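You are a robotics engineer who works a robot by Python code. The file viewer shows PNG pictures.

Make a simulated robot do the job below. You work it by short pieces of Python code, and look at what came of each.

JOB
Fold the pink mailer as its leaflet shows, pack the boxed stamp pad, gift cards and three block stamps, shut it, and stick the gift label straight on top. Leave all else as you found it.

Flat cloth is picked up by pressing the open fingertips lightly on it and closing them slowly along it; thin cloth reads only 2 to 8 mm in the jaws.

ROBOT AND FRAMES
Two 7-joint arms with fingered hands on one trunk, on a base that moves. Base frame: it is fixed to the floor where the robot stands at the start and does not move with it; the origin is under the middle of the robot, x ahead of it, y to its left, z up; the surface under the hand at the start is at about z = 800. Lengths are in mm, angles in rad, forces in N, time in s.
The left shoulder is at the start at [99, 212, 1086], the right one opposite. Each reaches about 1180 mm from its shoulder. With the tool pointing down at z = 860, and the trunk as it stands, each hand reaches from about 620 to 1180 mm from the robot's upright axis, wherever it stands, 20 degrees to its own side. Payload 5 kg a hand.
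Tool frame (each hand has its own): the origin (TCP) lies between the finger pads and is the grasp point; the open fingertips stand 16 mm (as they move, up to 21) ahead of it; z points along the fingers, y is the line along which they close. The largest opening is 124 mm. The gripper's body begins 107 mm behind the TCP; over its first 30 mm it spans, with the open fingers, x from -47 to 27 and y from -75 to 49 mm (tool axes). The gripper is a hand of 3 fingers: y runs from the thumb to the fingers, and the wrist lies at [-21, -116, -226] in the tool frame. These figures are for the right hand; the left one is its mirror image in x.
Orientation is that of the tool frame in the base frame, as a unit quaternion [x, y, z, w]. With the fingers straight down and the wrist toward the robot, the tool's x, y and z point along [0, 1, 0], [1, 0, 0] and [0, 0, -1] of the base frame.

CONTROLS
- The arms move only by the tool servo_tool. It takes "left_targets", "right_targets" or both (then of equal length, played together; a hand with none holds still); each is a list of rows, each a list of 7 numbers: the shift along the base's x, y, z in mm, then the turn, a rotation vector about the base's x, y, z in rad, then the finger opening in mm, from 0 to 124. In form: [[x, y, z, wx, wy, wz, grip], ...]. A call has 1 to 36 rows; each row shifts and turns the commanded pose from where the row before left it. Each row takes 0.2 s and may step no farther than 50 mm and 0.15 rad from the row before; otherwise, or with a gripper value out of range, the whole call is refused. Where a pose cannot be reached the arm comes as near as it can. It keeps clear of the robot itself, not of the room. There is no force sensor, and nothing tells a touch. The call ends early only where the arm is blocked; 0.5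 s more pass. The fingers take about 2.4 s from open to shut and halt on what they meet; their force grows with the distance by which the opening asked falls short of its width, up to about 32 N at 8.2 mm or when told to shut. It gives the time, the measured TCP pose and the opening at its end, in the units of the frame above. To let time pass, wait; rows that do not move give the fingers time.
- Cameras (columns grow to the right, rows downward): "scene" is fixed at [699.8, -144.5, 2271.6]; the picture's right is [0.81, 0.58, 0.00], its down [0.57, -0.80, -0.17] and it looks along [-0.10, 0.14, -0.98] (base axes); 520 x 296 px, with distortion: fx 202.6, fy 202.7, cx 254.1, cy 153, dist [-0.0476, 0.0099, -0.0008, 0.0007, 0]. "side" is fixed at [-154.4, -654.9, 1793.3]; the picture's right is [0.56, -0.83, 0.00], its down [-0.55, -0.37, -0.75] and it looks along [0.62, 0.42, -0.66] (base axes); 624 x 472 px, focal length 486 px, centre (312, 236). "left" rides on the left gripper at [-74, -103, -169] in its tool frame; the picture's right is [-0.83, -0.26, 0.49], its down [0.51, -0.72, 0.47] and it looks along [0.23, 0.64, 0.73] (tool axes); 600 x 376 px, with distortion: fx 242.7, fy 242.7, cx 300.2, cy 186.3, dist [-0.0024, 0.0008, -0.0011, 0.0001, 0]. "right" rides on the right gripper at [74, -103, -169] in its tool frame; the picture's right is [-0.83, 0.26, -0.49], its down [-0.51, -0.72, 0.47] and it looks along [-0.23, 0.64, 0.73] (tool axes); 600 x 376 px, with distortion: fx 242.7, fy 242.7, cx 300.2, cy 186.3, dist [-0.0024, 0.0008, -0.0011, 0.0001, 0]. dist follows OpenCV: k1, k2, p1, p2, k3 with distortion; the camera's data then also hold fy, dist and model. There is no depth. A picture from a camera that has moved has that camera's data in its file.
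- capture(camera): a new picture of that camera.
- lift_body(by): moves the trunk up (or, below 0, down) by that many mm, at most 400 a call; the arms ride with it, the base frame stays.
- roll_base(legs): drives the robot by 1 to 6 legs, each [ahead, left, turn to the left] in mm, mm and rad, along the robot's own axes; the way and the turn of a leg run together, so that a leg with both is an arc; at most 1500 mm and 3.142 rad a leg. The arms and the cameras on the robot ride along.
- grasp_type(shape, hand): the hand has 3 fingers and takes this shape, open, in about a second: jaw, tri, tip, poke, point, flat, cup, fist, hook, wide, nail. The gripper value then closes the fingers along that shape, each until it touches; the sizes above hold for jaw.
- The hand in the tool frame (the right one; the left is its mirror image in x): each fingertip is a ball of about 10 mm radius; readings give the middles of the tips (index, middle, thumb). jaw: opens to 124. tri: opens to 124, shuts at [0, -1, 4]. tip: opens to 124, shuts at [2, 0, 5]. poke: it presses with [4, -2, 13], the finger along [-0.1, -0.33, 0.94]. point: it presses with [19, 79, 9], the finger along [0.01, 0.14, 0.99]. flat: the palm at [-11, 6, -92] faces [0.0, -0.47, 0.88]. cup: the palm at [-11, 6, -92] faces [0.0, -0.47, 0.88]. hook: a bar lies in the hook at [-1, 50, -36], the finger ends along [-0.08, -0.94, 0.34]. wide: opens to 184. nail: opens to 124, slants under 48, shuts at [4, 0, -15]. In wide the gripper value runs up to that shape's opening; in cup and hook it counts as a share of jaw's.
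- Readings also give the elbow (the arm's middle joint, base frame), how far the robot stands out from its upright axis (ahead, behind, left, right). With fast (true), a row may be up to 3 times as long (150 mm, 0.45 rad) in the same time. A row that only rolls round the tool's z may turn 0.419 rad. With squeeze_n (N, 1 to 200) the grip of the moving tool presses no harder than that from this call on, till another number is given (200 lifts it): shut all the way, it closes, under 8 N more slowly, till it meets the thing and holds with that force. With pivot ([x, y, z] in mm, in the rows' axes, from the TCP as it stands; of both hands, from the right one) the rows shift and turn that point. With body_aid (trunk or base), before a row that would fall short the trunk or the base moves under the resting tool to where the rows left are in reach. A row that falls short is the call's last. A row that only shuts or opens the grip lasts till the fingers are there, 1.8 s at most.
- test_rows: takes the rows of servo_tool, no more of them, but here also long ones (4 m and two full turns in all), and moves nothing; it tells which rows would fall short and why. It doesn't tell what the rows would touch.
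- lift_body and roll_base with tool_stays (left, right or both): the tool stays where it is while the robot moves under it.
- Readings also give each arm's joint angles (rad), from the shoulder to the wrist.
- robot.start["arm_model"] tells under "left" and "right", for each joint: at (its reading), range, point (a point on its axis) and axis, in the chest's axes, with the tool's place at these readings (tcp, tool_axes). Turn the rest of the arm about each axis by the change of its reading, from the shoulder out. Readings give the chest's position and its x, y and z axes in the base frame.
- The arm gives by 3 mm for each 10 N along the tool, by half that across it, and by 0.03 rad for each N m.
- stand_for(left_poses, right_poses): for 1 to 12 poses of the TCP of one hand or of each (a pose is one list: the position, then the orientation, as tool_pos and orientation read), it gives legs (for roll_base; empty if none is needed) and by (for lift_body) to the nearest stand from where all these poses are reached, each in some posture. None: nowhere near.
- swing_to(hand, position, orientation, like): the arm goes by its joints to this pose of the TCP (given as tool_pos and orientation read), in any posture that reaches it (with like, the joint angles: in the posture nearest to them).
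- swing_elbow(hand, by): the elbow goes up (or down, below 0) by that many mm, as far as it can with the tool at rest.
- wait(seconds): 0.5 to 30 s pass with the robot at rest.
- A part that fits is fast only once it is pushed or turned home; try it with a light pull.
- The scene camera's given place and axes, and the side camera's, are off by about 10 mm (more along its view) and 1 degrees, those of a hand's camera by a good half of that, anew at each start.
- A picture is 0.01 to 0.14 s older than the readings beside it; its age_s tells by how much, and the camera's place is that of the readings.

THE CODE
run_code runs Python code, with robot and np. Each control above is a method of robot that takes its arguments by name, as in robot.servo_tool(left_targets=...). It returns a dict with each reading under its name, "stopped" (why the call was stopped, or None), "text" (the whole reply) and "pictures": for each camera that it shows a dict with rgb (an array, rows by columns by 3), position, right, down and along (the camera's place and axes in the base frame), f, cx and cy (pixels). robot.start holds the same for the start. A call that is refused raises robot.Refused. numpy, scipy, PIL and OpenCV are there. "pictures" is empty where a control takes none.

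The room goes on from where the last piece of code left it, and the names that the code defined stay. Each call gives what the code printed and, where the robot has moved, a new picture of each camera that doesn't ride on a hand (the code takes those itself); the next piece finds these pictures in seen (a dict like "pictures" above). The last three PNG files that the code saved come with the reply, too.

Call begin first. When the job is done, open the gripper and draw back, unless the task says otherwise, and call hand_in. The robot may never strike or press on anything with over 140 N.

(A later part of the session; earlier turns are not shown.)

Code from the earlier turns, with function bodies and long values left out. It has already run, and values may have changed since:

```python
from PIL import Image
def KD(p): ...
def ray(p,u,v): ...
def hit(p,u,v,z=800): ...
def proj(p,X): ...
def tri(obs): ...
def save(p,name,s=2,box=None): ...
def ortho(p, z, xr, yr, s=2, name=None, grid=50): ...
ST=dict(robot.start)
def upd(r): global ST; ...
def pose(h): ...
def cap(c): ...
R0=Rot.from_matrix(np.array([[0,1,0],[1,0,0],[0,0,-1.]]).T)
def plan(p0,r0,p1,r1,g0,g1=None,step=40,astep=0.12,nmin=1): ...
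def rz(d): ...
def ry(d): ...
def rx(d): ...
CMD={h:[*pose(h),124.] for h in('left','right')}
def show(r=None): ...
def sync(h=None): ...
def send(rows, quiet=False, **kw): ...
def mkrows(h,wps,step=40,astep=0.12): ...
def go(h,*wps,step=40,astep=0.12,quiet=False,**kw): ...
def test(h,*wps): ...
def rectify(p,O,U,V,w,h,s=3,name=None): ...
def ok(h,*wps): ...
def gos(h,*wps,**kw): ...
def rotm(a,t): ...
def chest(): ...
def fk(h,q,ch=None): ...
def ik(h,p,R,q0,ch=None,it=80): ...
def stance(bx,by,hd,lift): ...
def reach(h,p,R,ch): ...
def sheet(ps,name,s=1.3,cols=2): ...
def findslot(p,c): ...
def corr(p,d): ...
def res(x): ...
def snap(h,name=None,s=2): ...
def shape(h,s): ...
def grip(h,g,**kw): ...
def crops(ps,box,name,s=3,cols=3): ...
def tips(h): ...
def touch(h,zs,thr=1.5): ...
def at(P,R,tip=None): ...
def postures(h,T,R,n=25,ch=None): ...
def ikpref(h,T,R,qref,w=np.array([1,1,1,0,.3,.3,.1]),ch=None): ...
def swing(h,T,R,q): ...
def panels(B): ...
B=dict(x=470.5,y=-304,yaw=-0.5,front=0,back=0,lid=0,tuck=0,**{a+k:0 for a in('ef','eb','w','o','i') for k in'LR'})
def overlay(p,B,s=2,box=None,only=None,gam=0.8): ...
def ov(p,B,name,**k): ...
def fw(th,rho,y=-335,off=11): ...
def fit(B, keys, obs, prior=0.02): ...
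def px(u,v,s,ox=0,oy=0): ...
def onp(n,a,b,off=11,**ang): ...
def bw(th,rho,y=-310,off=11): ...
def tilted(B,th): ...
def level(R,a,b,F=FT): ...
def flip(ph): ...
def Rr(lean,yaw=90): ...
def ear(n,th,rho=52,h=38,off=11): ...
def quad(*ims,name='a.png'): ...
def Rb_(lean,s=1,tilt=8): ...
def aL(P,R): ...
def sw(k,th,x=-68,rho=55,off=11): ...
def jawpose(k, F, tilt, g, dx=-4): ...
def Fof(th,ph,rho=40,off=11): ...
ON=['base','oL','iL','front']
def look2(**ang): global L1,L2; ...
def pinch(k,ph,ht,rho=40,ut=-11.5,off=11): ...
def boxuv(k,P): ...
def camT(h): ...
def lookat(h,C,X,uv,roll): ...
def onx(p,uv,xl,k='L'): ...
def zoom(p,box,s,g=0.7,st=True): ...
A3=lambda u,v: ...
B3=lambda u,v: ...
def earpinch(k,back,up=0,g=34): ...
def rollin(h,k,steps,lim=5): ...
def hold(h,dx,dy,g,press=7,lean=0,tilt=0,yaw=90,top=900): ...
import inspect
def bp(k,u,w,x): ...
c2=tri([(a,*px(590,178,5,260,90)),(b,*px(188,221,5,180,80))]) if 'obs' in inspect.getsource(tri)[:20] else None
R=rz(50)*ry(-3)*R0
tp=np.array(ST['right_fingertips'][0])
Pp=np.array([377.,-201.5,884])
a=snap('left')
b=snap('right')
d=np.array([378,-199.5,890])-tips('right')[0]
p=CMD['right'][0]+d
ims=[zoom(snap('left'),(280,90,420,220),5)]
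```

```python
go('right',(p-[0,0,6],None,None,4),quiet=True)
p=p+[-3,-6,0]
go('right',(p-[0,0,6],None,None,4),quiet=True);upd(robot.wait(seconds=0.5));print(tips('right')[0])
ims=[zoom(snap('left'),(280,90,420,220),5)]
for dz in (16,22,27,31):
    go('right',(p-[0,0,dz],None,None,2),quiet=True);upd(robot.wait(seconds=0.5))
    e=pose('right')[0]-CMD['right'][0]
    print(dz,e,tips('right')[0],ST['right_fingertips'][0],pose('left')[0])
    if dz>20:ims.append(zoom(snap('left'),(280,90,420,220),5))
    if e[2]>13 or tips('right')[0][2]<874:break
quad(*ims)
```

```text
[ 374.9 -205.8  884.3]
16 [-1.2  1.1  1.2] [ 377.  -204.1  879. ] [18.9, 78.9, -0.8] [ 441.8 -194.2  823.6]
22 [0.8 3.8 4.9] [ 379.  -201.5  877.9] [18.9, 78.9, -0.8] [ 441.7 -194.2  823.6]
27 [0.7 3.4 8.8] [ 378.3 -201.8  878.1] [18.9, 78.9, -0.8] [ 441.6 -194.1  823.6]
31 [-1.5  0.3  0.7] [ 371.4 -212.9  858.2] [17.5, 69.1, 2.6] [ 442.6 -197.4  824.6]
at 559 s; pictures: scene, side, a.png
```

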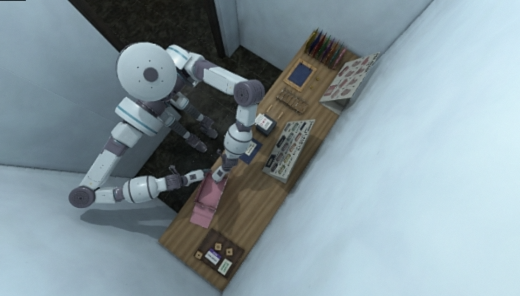

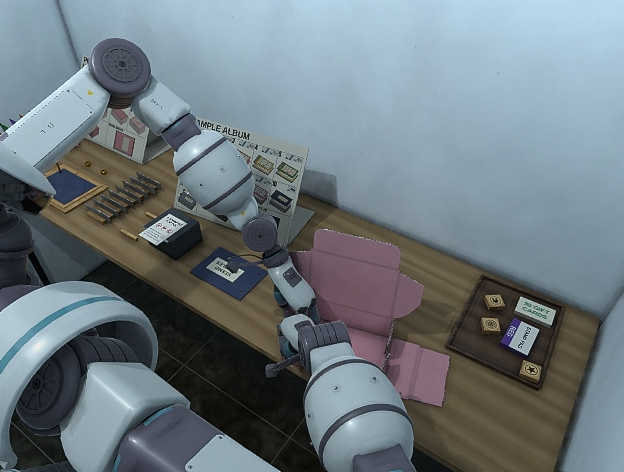

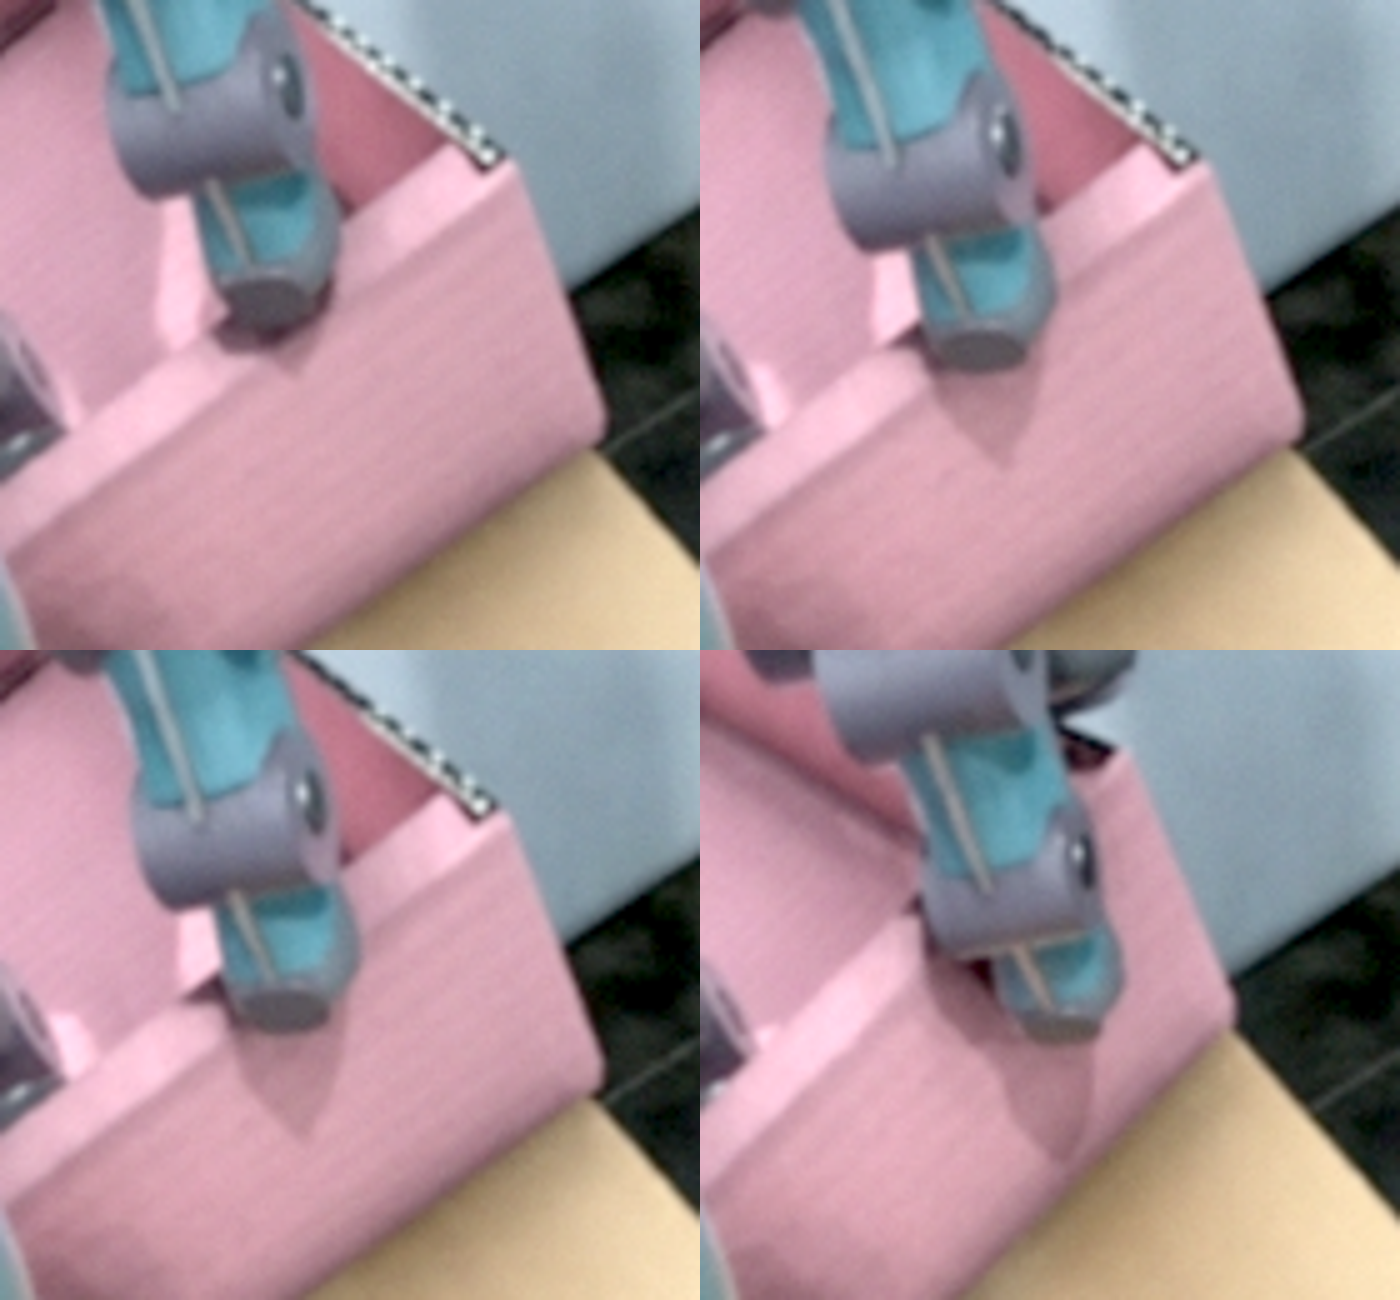

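```python
go('right',(CMD['right'][0]+[0,2,50],None,None,10),quiet=True)
gos('right',([380,-400,960],rz(60)*ry(-5)*R0,None,30))
upd(robot.wait(seconds=0.5))
a=snap('left');b=snap('right')
quad(overlay(a,None,s=1.5),overlay(b,None,s=1.5))
save(b,'b.png',2)
print(ST['left_fingertips'],ST['left_finger_gap'])
```

```text
left [ 442.  -194.5  824.8] cmd-err [0.7 1.8 1.3] ang 0.004 gap 13.3 elb [414.5, 216.3, 1371.8]
right [ 378.1 -402.3  958.7] cmd-err [-1.9 -2.3 -1.3] ang 0.004 gap 118.7 elb [-86.5, -681.5, 1151.5]
[[-8.1, 17.4, 3.9], [15.5, 16.9, -0.6], [1.0, -5.1, 2.2]] 13.9
at 563 s; pictures: scene, side, a.png, b.png
```

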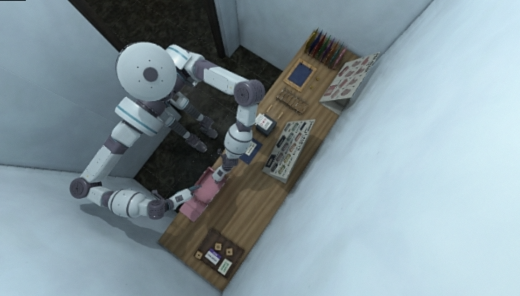

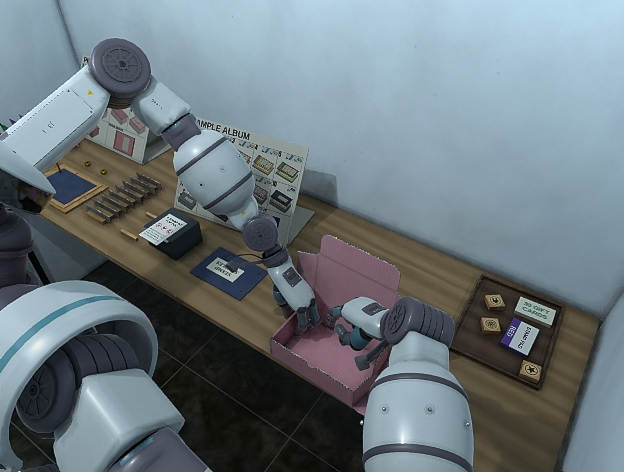

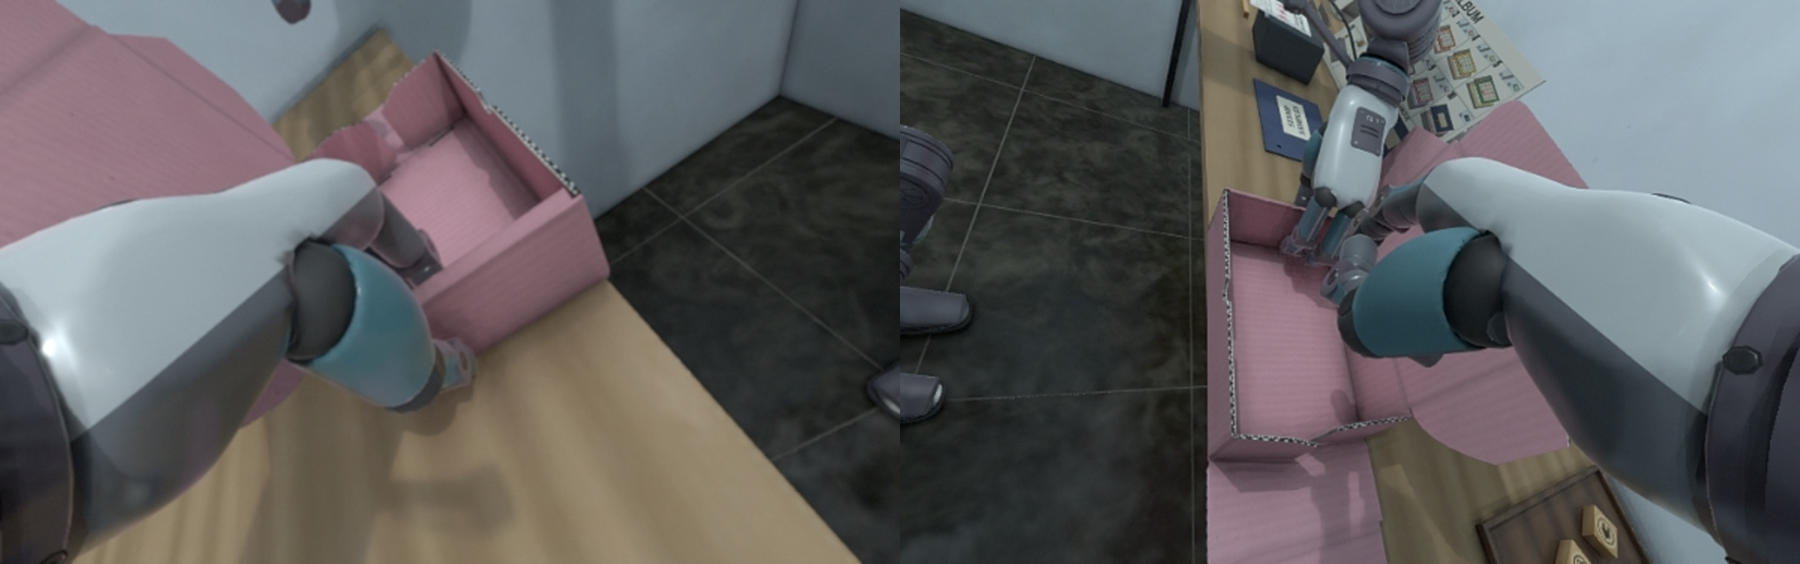

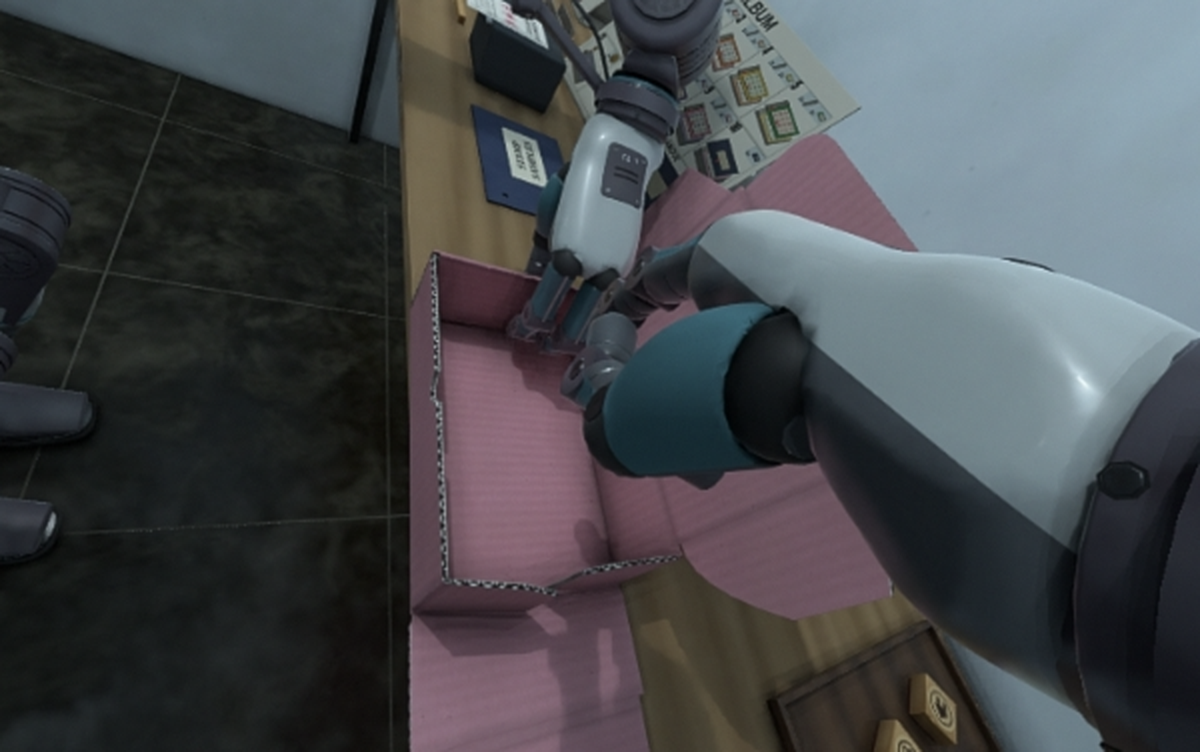

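```python
ims=[zoom(snap('right'),(200,110,300,200),7),zoom(snap('left'),(300,100,400,190),7)]
for gg in (40,):
    grip('left',gg);upd(robot.wait(seconds=0.6));print(ST['left_fingertips'])
    ims+=[zoom(snap('right'),(200,110,300,200),7),zoom(snap('left'),(300,100,400,190),7)]
quad(*ims)
```

```text
gap 40.8 [[-8.1, 32.4, 4.5], [16.2, 30.8, 5.3], [0.1, -31.1, 3.8]]
[[-8.7, 30.1, 5.0], [15.3, 30.3, 5.3], [0.1, -31.1, 3.8]]
at 566 s; pictures: scene, side, a.png
```

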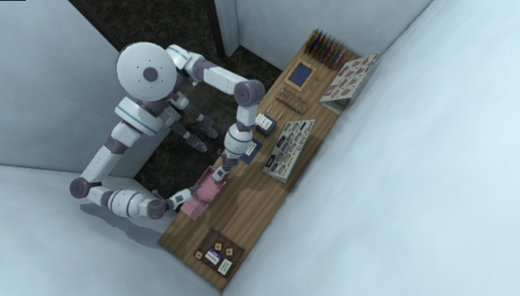

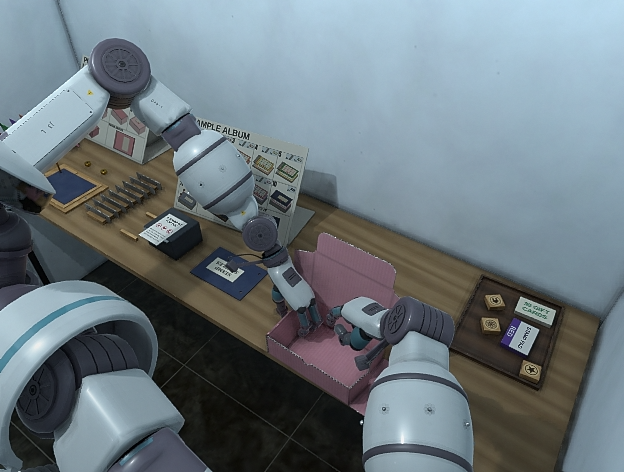

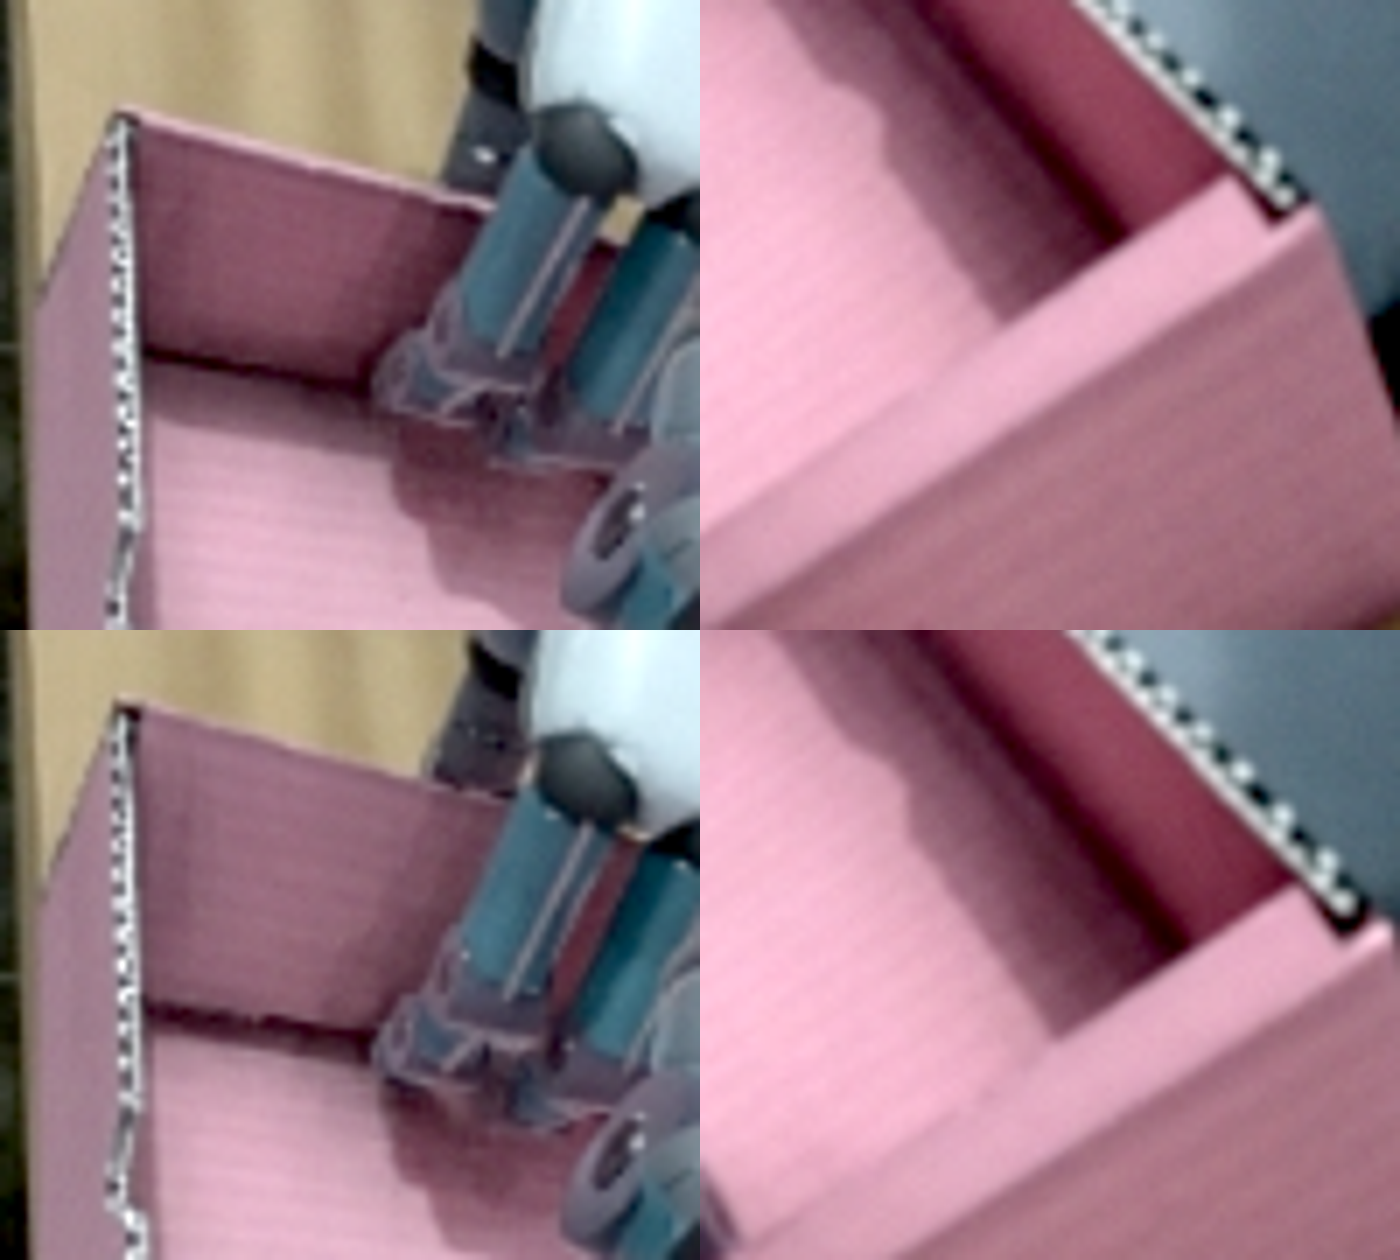

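```python
shape('right','jaw')
gos('right',([440,-440,945],rz(60)*ry(-5)*R0,50,30),quiet=True)
upd(robot.wait(seconds=0.5))
a=snap('left');b=snap('right')
B.update(oL=84,iL=165)
ON0=ON
Image.fromarray(overlay(b,B,s=2.5)).save('b.png')
Image.fromarray(overlay(a,B,s=2.5)).save('a.png')
```

```text
jaw [[8.7, 69.4, 3.9], [-15.8, 66.7, 5.4], [1.4, -67.6, 3.9]] 117.3 None
at 569 s; pictures: scene, side, b.png, a.png
```

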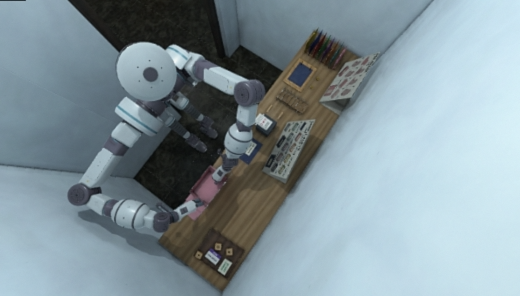

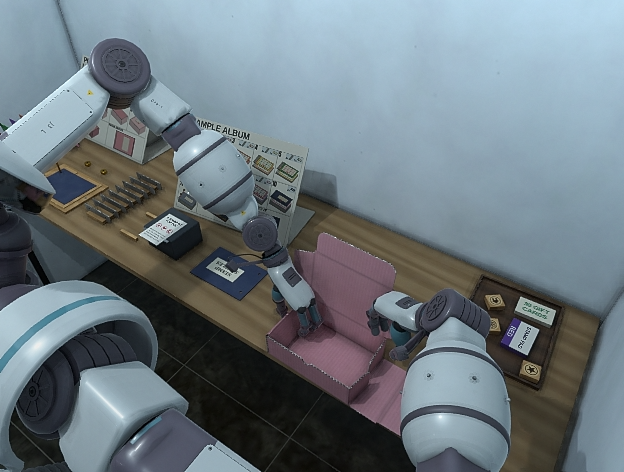

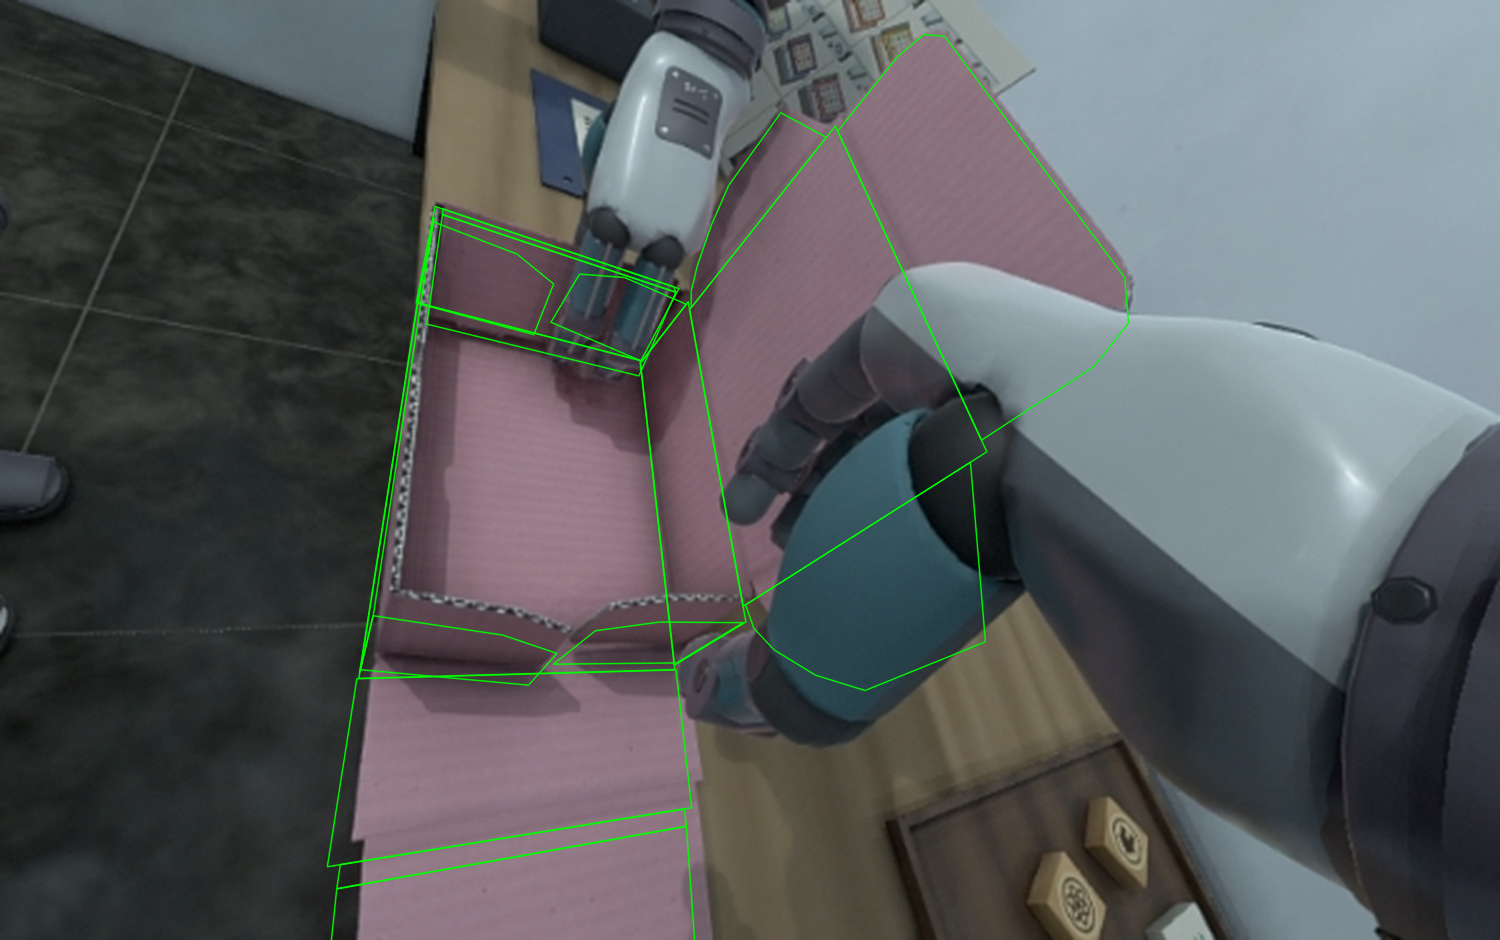

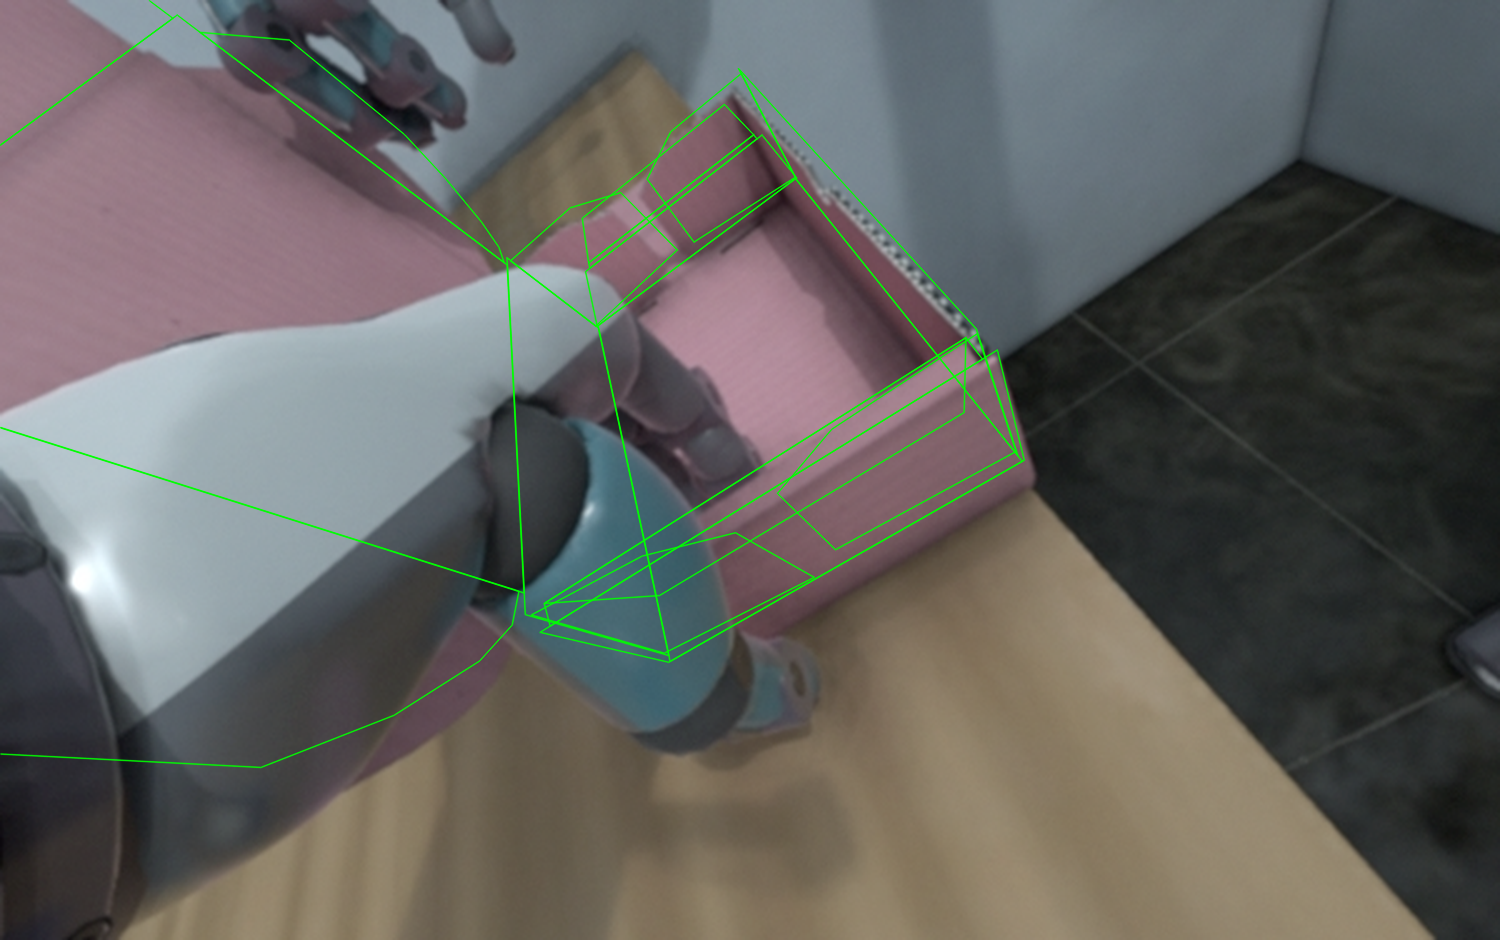

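```python
q=lambda u,v:px(u,v,2.5,0,0)
obs=[(b,'base',(-74.3,-115.5),q(374,654)),(b,'front',(-67.5,-113),q(393,593)),(b,'front',(-67.5,113),q(436,211)),(b,'oR',(-75,-68),q(352,841)),(b,'oR',(75,-68),q(703,779)),
     (b,'back',(67.3,-113),q(750,598)),(b,'ebR',(49,-70),q(609,607)),(b,'efR',(-49,-70),q(571,629)),(b,'wL',(117,58),q(784,107)),
     (a,'oL',(-75,0),q(1035,484)),(a,'oL',(-75,68),q(997,356)),(a,'front',(-67.5,-113),q(733,90))]
fit(B,['x','y','yaw','front','back','oL','ebR','efR'],obs)
quad(overlay(b,B,s=3,box=(130,60,330,300)),overlay(a,B,s=3,box=(230,20,430,260)))
print(boxuv('L',tips('left')))
```

```text
{'x': 416.9, 'y': -301.9, 'yaw': -2.5, 'front': 90.2, 'back': 82.8, 'oL': 89.6, 'ebR': 88.8, 'efR': 83.1} res [ 0.8  1.4  1.1 -0.7  1.1 -1.   0.  -2.1 -1.3  0.5  1.2  0.6  0.3 -0.  -0.5 -0.  -0.7 -0.2  0.2 -1.4 -0.2  0.1 -0.1 -3.4]
[[ 37.3  18.1  10.5]
 [ 38.3  17.8  34.4]
 [-23.6  19.3  21.5]]
at 569 s; pictures: a.png
```

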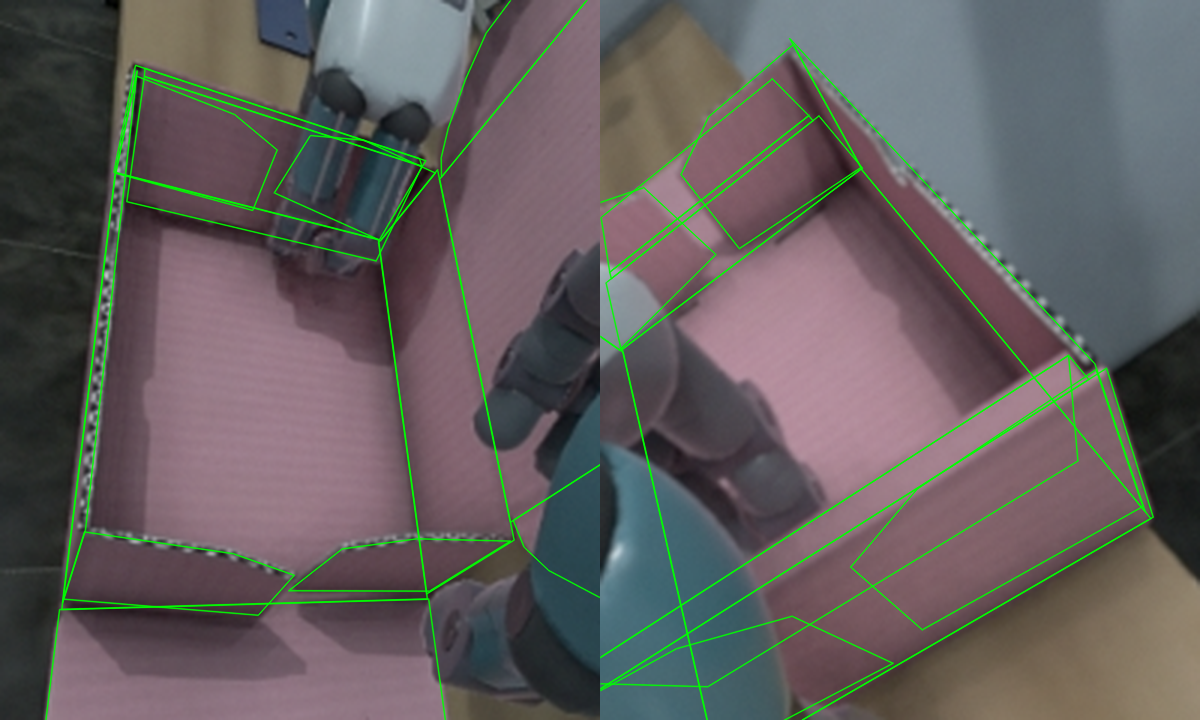

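```python
gos('right',earpinch('R',83,70,36),earpinch('R',83,0,36)+(12,),quiet=True)
upd(robot.wait(seconds=0.4));print(boxuv('R',tips('right')))
grip('right',0,squeeze_n=200)
r0=zoom(snap('left'),(300,100,420,200),6)
for bk in (87,91,94):
    go('right',earpinch('R',bk,0,0)+(3,),astep=0.03,quiet=True)
upd(robot.wait(seconds=0.5));show()
a=snap('left');b=snap('right')
B['back']=90
quad(r0,zoom(a,(300,100,420,200),6),name='b.png')
quad(overlay(b,B,s=1.5),overlay(a,B,s=1.5))
```

```text
Traceback (most recent call last):
  File "code104", line 2, in <module>
    upd(robot.wait(seconds=0.4));print(boxuv('R',tips('right')))
        ~~~~~~~~~~^^^^^^^^^^^^^
Refused: 0.4 is not a number from 0.5 to 30
at 572 s; pictures: scene, side
```

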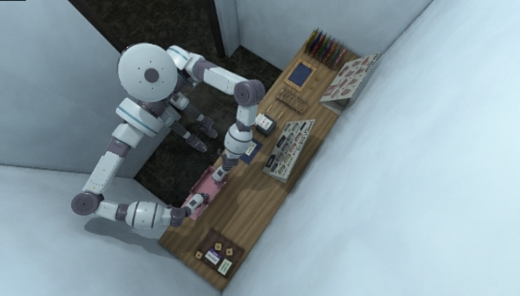

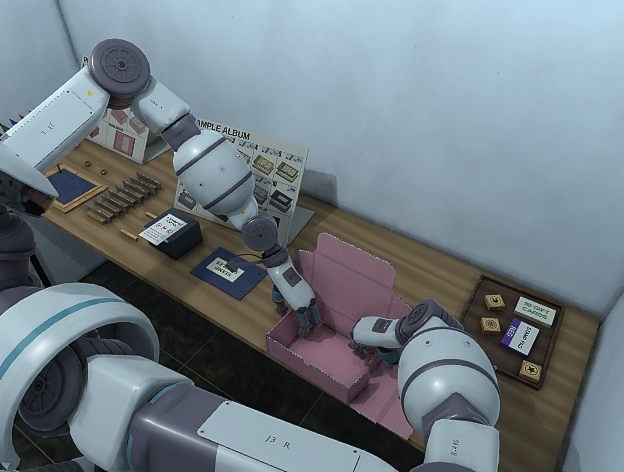

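```python
def W(s=0.5): return upd(robot.wait(seconds=s))
W();print(boxuv('R',tips('right')))
grip('right',0,squeeze_n=200)
r0=zoom(snap('left'),(300,100,420,200),6)
for bk in (87,91,94):
    go('right',earpinch('R',bk,0,0)+(3,),astep=0.03,quiet=True)
W();show()
a=snap('left');b=snap('right')
B['back']=90
quad(r0,zoom(a,(300,100,420,200),6),name='b.png')
quad(overlay(b,B,s=1.5),overlay(a,B,s=1.5))
```

```text
[[ 30.7  39.7  30.8]
 [ 30.6  43.9  52.6]
 [-26.8  42.6  37.9]]
gap 0.2 [[7.6, 4.5, 3.2], [-15.1, 7.0, 4.8], [-0.1, -12.1, 2.6]]
left [ 442.  -194.8  825. ] cmd-err [0.7 1.5 1.5] ang 0.004 gap 39.0 elb [413.0, 218.3, 1372.2]
right [ 439.6 -413.8  842.3] cmd-err [-2.4  1.8 -0.5] ang 0.006 gap 0.2 elb [-16.5, -687.4, 1207.4]
at 578 s; pictures: scene, side, b.png, a.png
```

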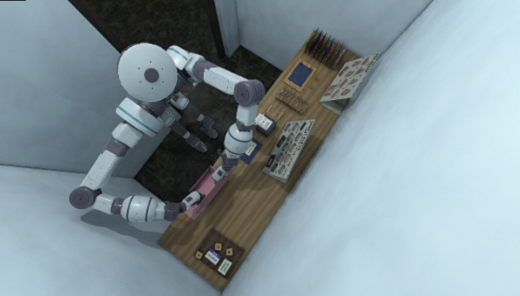

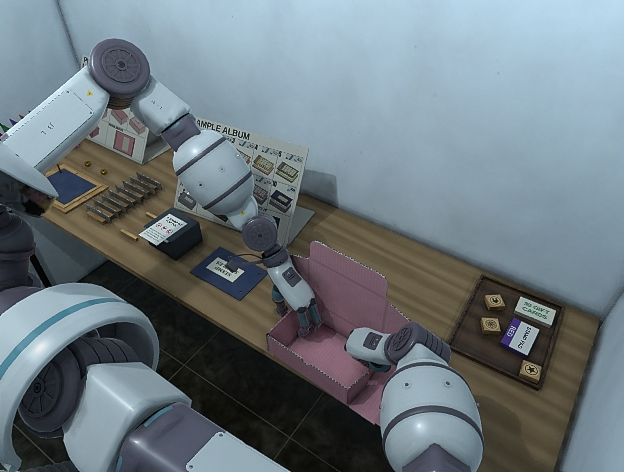

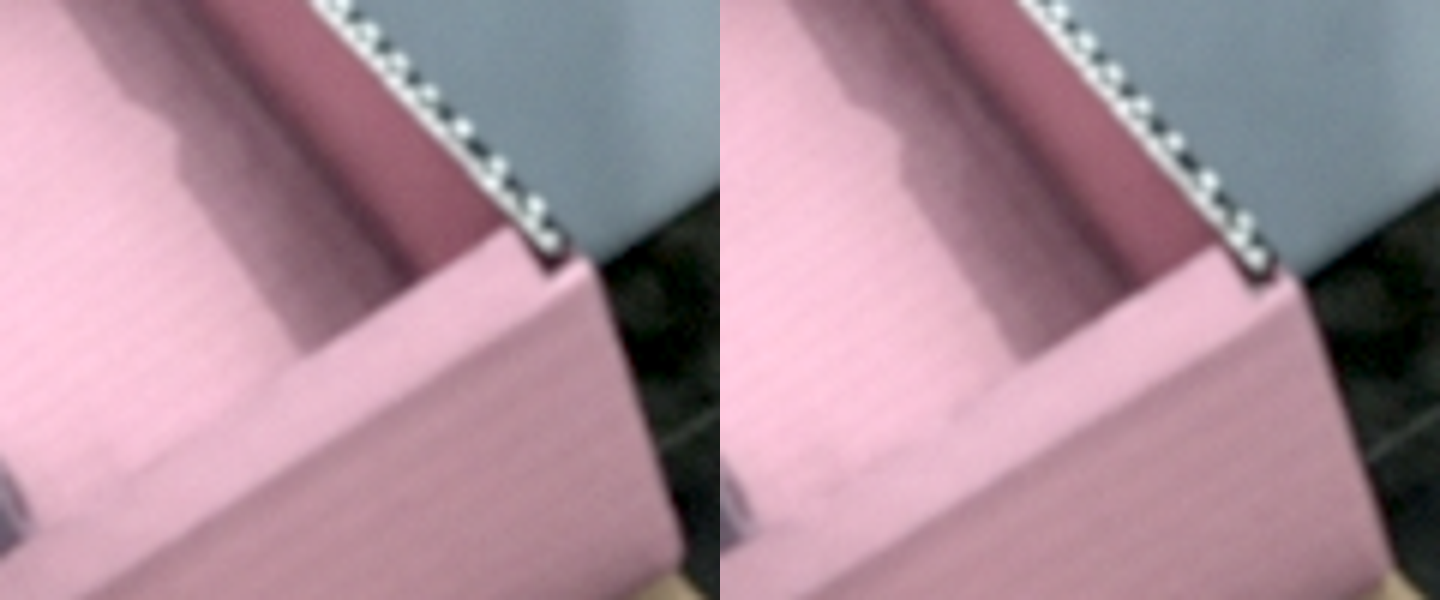

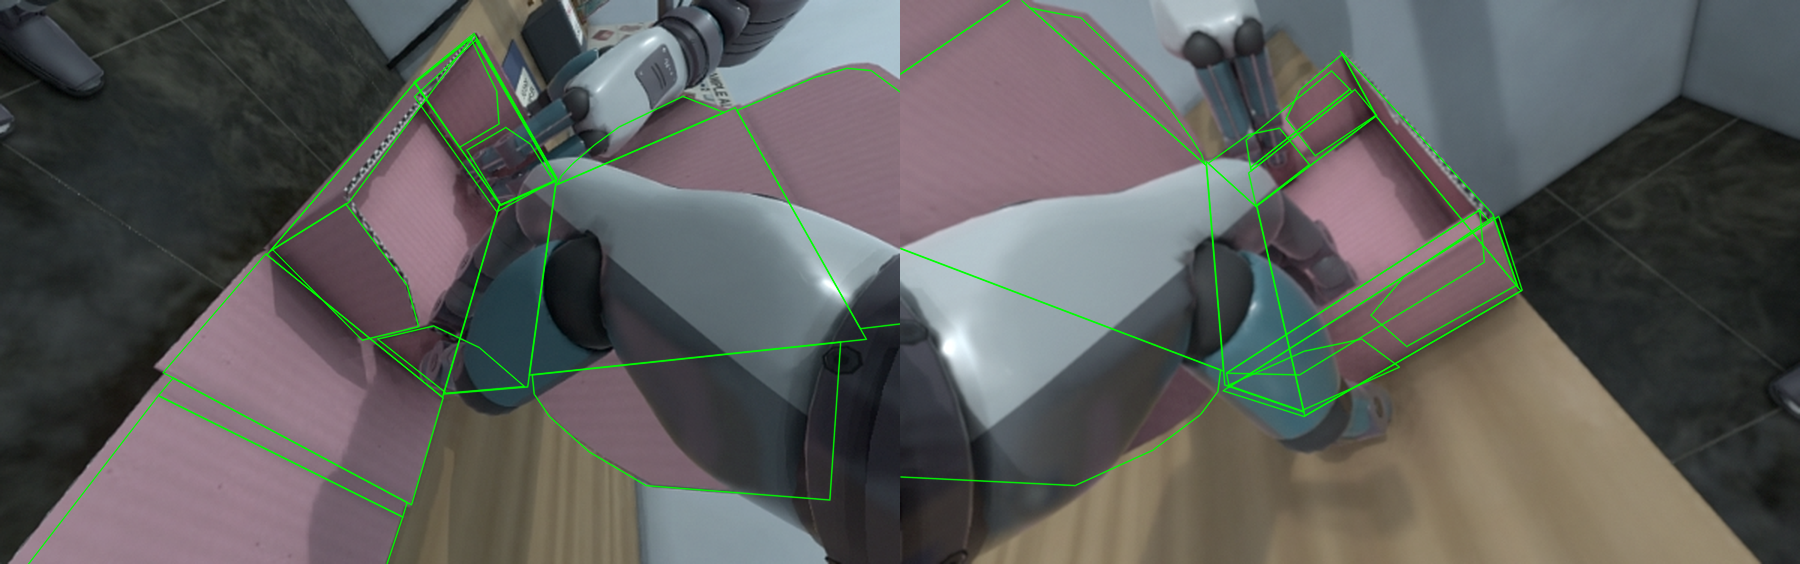

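```python
P,R,_=jawpose('L',(14,36),0,9,dx=4)
gos('left',(P,R,40,6),quiet=True)
ims=[zoom(snap('left'),(290,120,410,220),5)]
grip('left',0,squeeze_n=200);W()
print(boxuv('L',tips('left')),pose('left')[0]-CMD['left'][0])
ims.append(zoom(snap('left'),(290,120,410,220),5))
for dz in (8,14,20,26):
    go('left',(P-[0,0,dz],R,0,2),quiet=True);W()
    e=pose('left')[0]-CMD['left'][0];t=boxuv('L',tips('left'))
    print(dz,e,t[:,:2].ravel())
    ims.append(zoom(snap('left'),(290,120,410,220),5))
    if e[2]>15 or t[:,1].min()<12.5:break
quad(*ims)
```

```text
gap 16.9 [[-8.6, 22.1, 4.0], [15.0, 23.5, 3.4], [-0.2, -0.4, 1.4]]
[[20.7 36.5 -3.1]
 [22.2 37.2 20.5]
 [-1.8 39.1  5.3]] [1.6 0.8 0. ]
8 [1.4 0.6 3.4] [19.4 32.6 20.3 33.5 -1.6 34.5]
14 [1.8 0.7 8.2] [19.3 31.5 21.4 31.8 -1.7 33.3]
20 [ 0.7  1.3 13.9] [18.8 31.3 20.8 31.6 -2.2 33. ]
26 [ 0.5 -0.6 18.5] [20.7 30.4 22.4 29.9 -1.9 31.2]
at 589 s; pictures: scene, side, a.png
```

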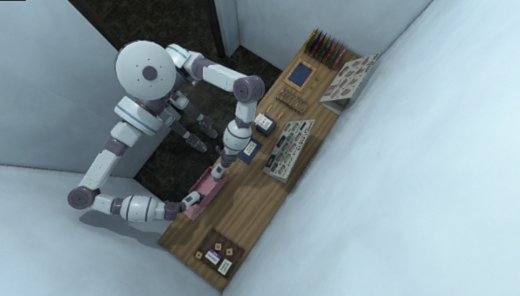

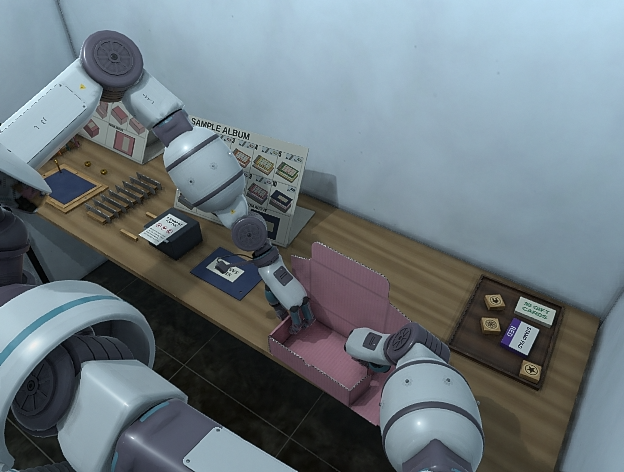

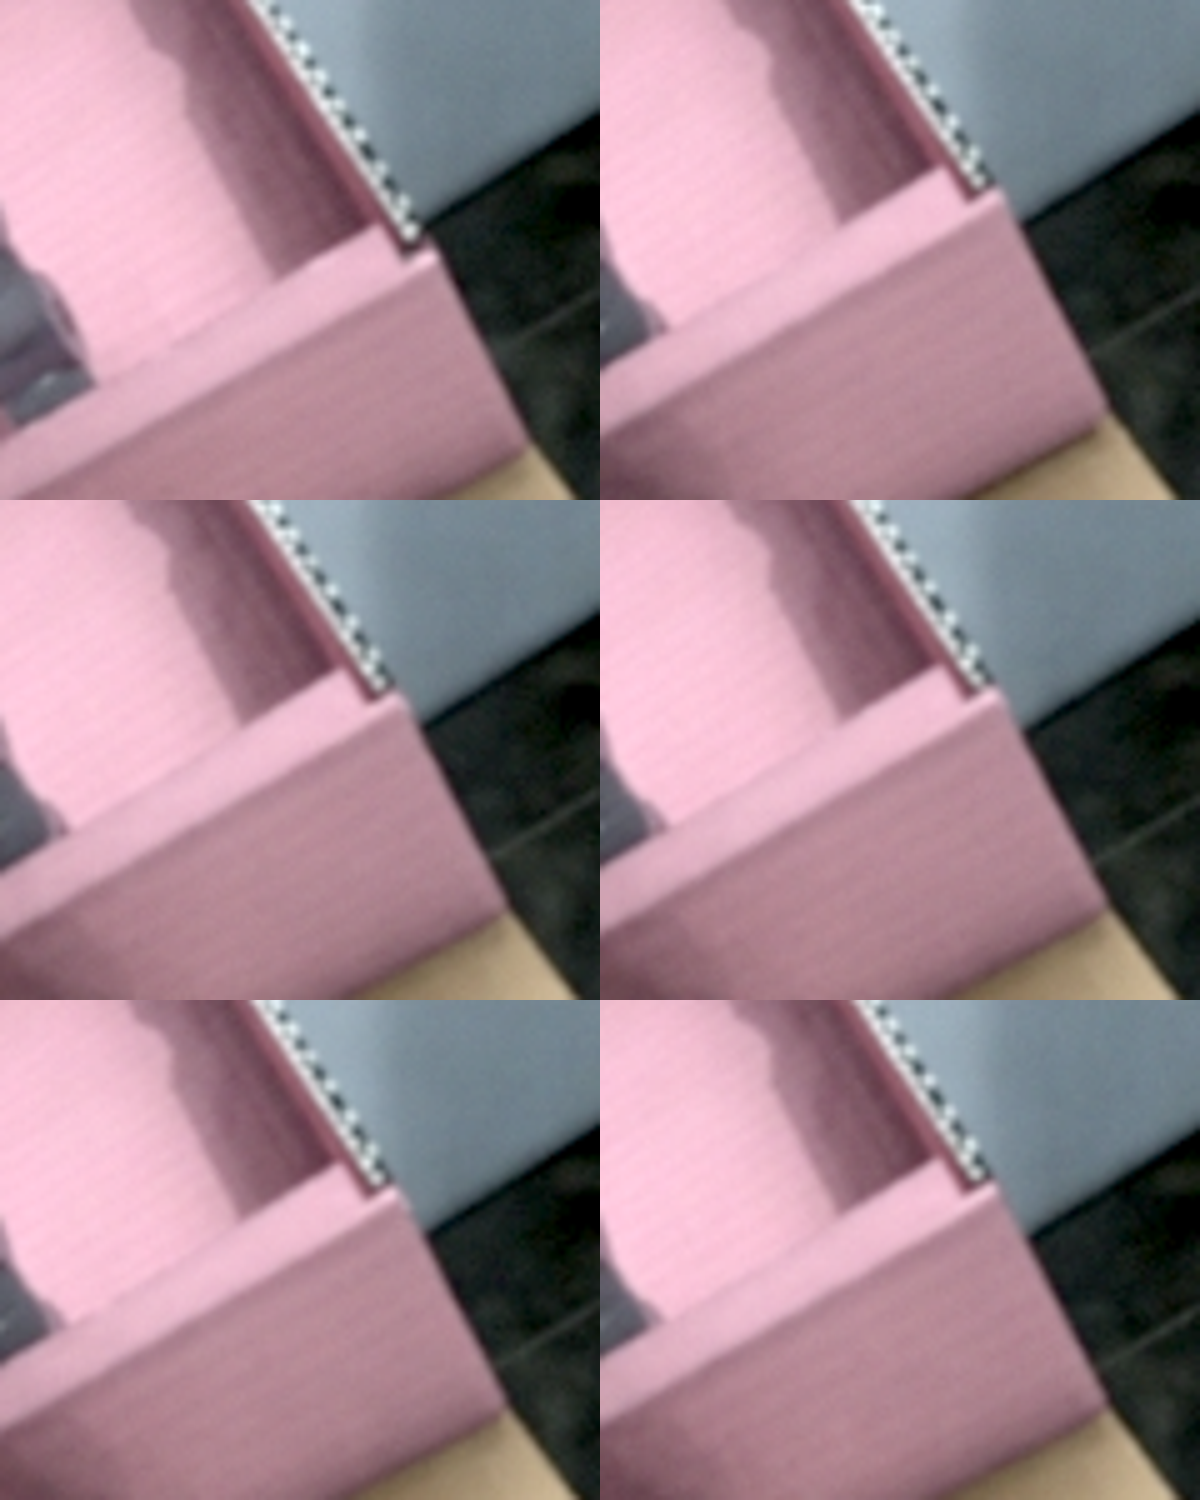

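```python
go('left',(P-[0,0,12],R,0,4),quiet=True)
b0=snap('right');a0=snap('left')
grip('left',14);W()
go('left',(P-[0,0,7],R,24,4),quiet=True);W()
b1=snap('right');a1=snap('left');print(boxuv('L',tips('left')))
grip('left',48);W();print(boxuv('L',tips('left')))
b2=snap('right');a2=snap('left')
quad(*[z for bb,aa in((b0,a0),(b1,a1),(b2,a2)) for z in (zoom(bb,(270,10,390,130),5),zoom(aa,(290,110,410,230),5))])
```

```text
gap 15.6 [[-7.7, 22.0, 3.9], [15.5, 23.5, 2.4], [0.1, -2.0, 1.8]]
[[26.1 30.5 -4.7]
 [24.5 31.5 19.2]
 [-7.4 34.9  3.6]]
gap 54.1 [[-8.1, 39.1, 5.3], [15.9, 38.1, 4.8], [-0.1, -34.3, 3.9]]
[[ 35.6  29.6  -4.5]
 [ 35.7  30.   19.3]
 [-35.6  31.2   3.6]]
at 595 s; pictures: scene, side, a.png
```

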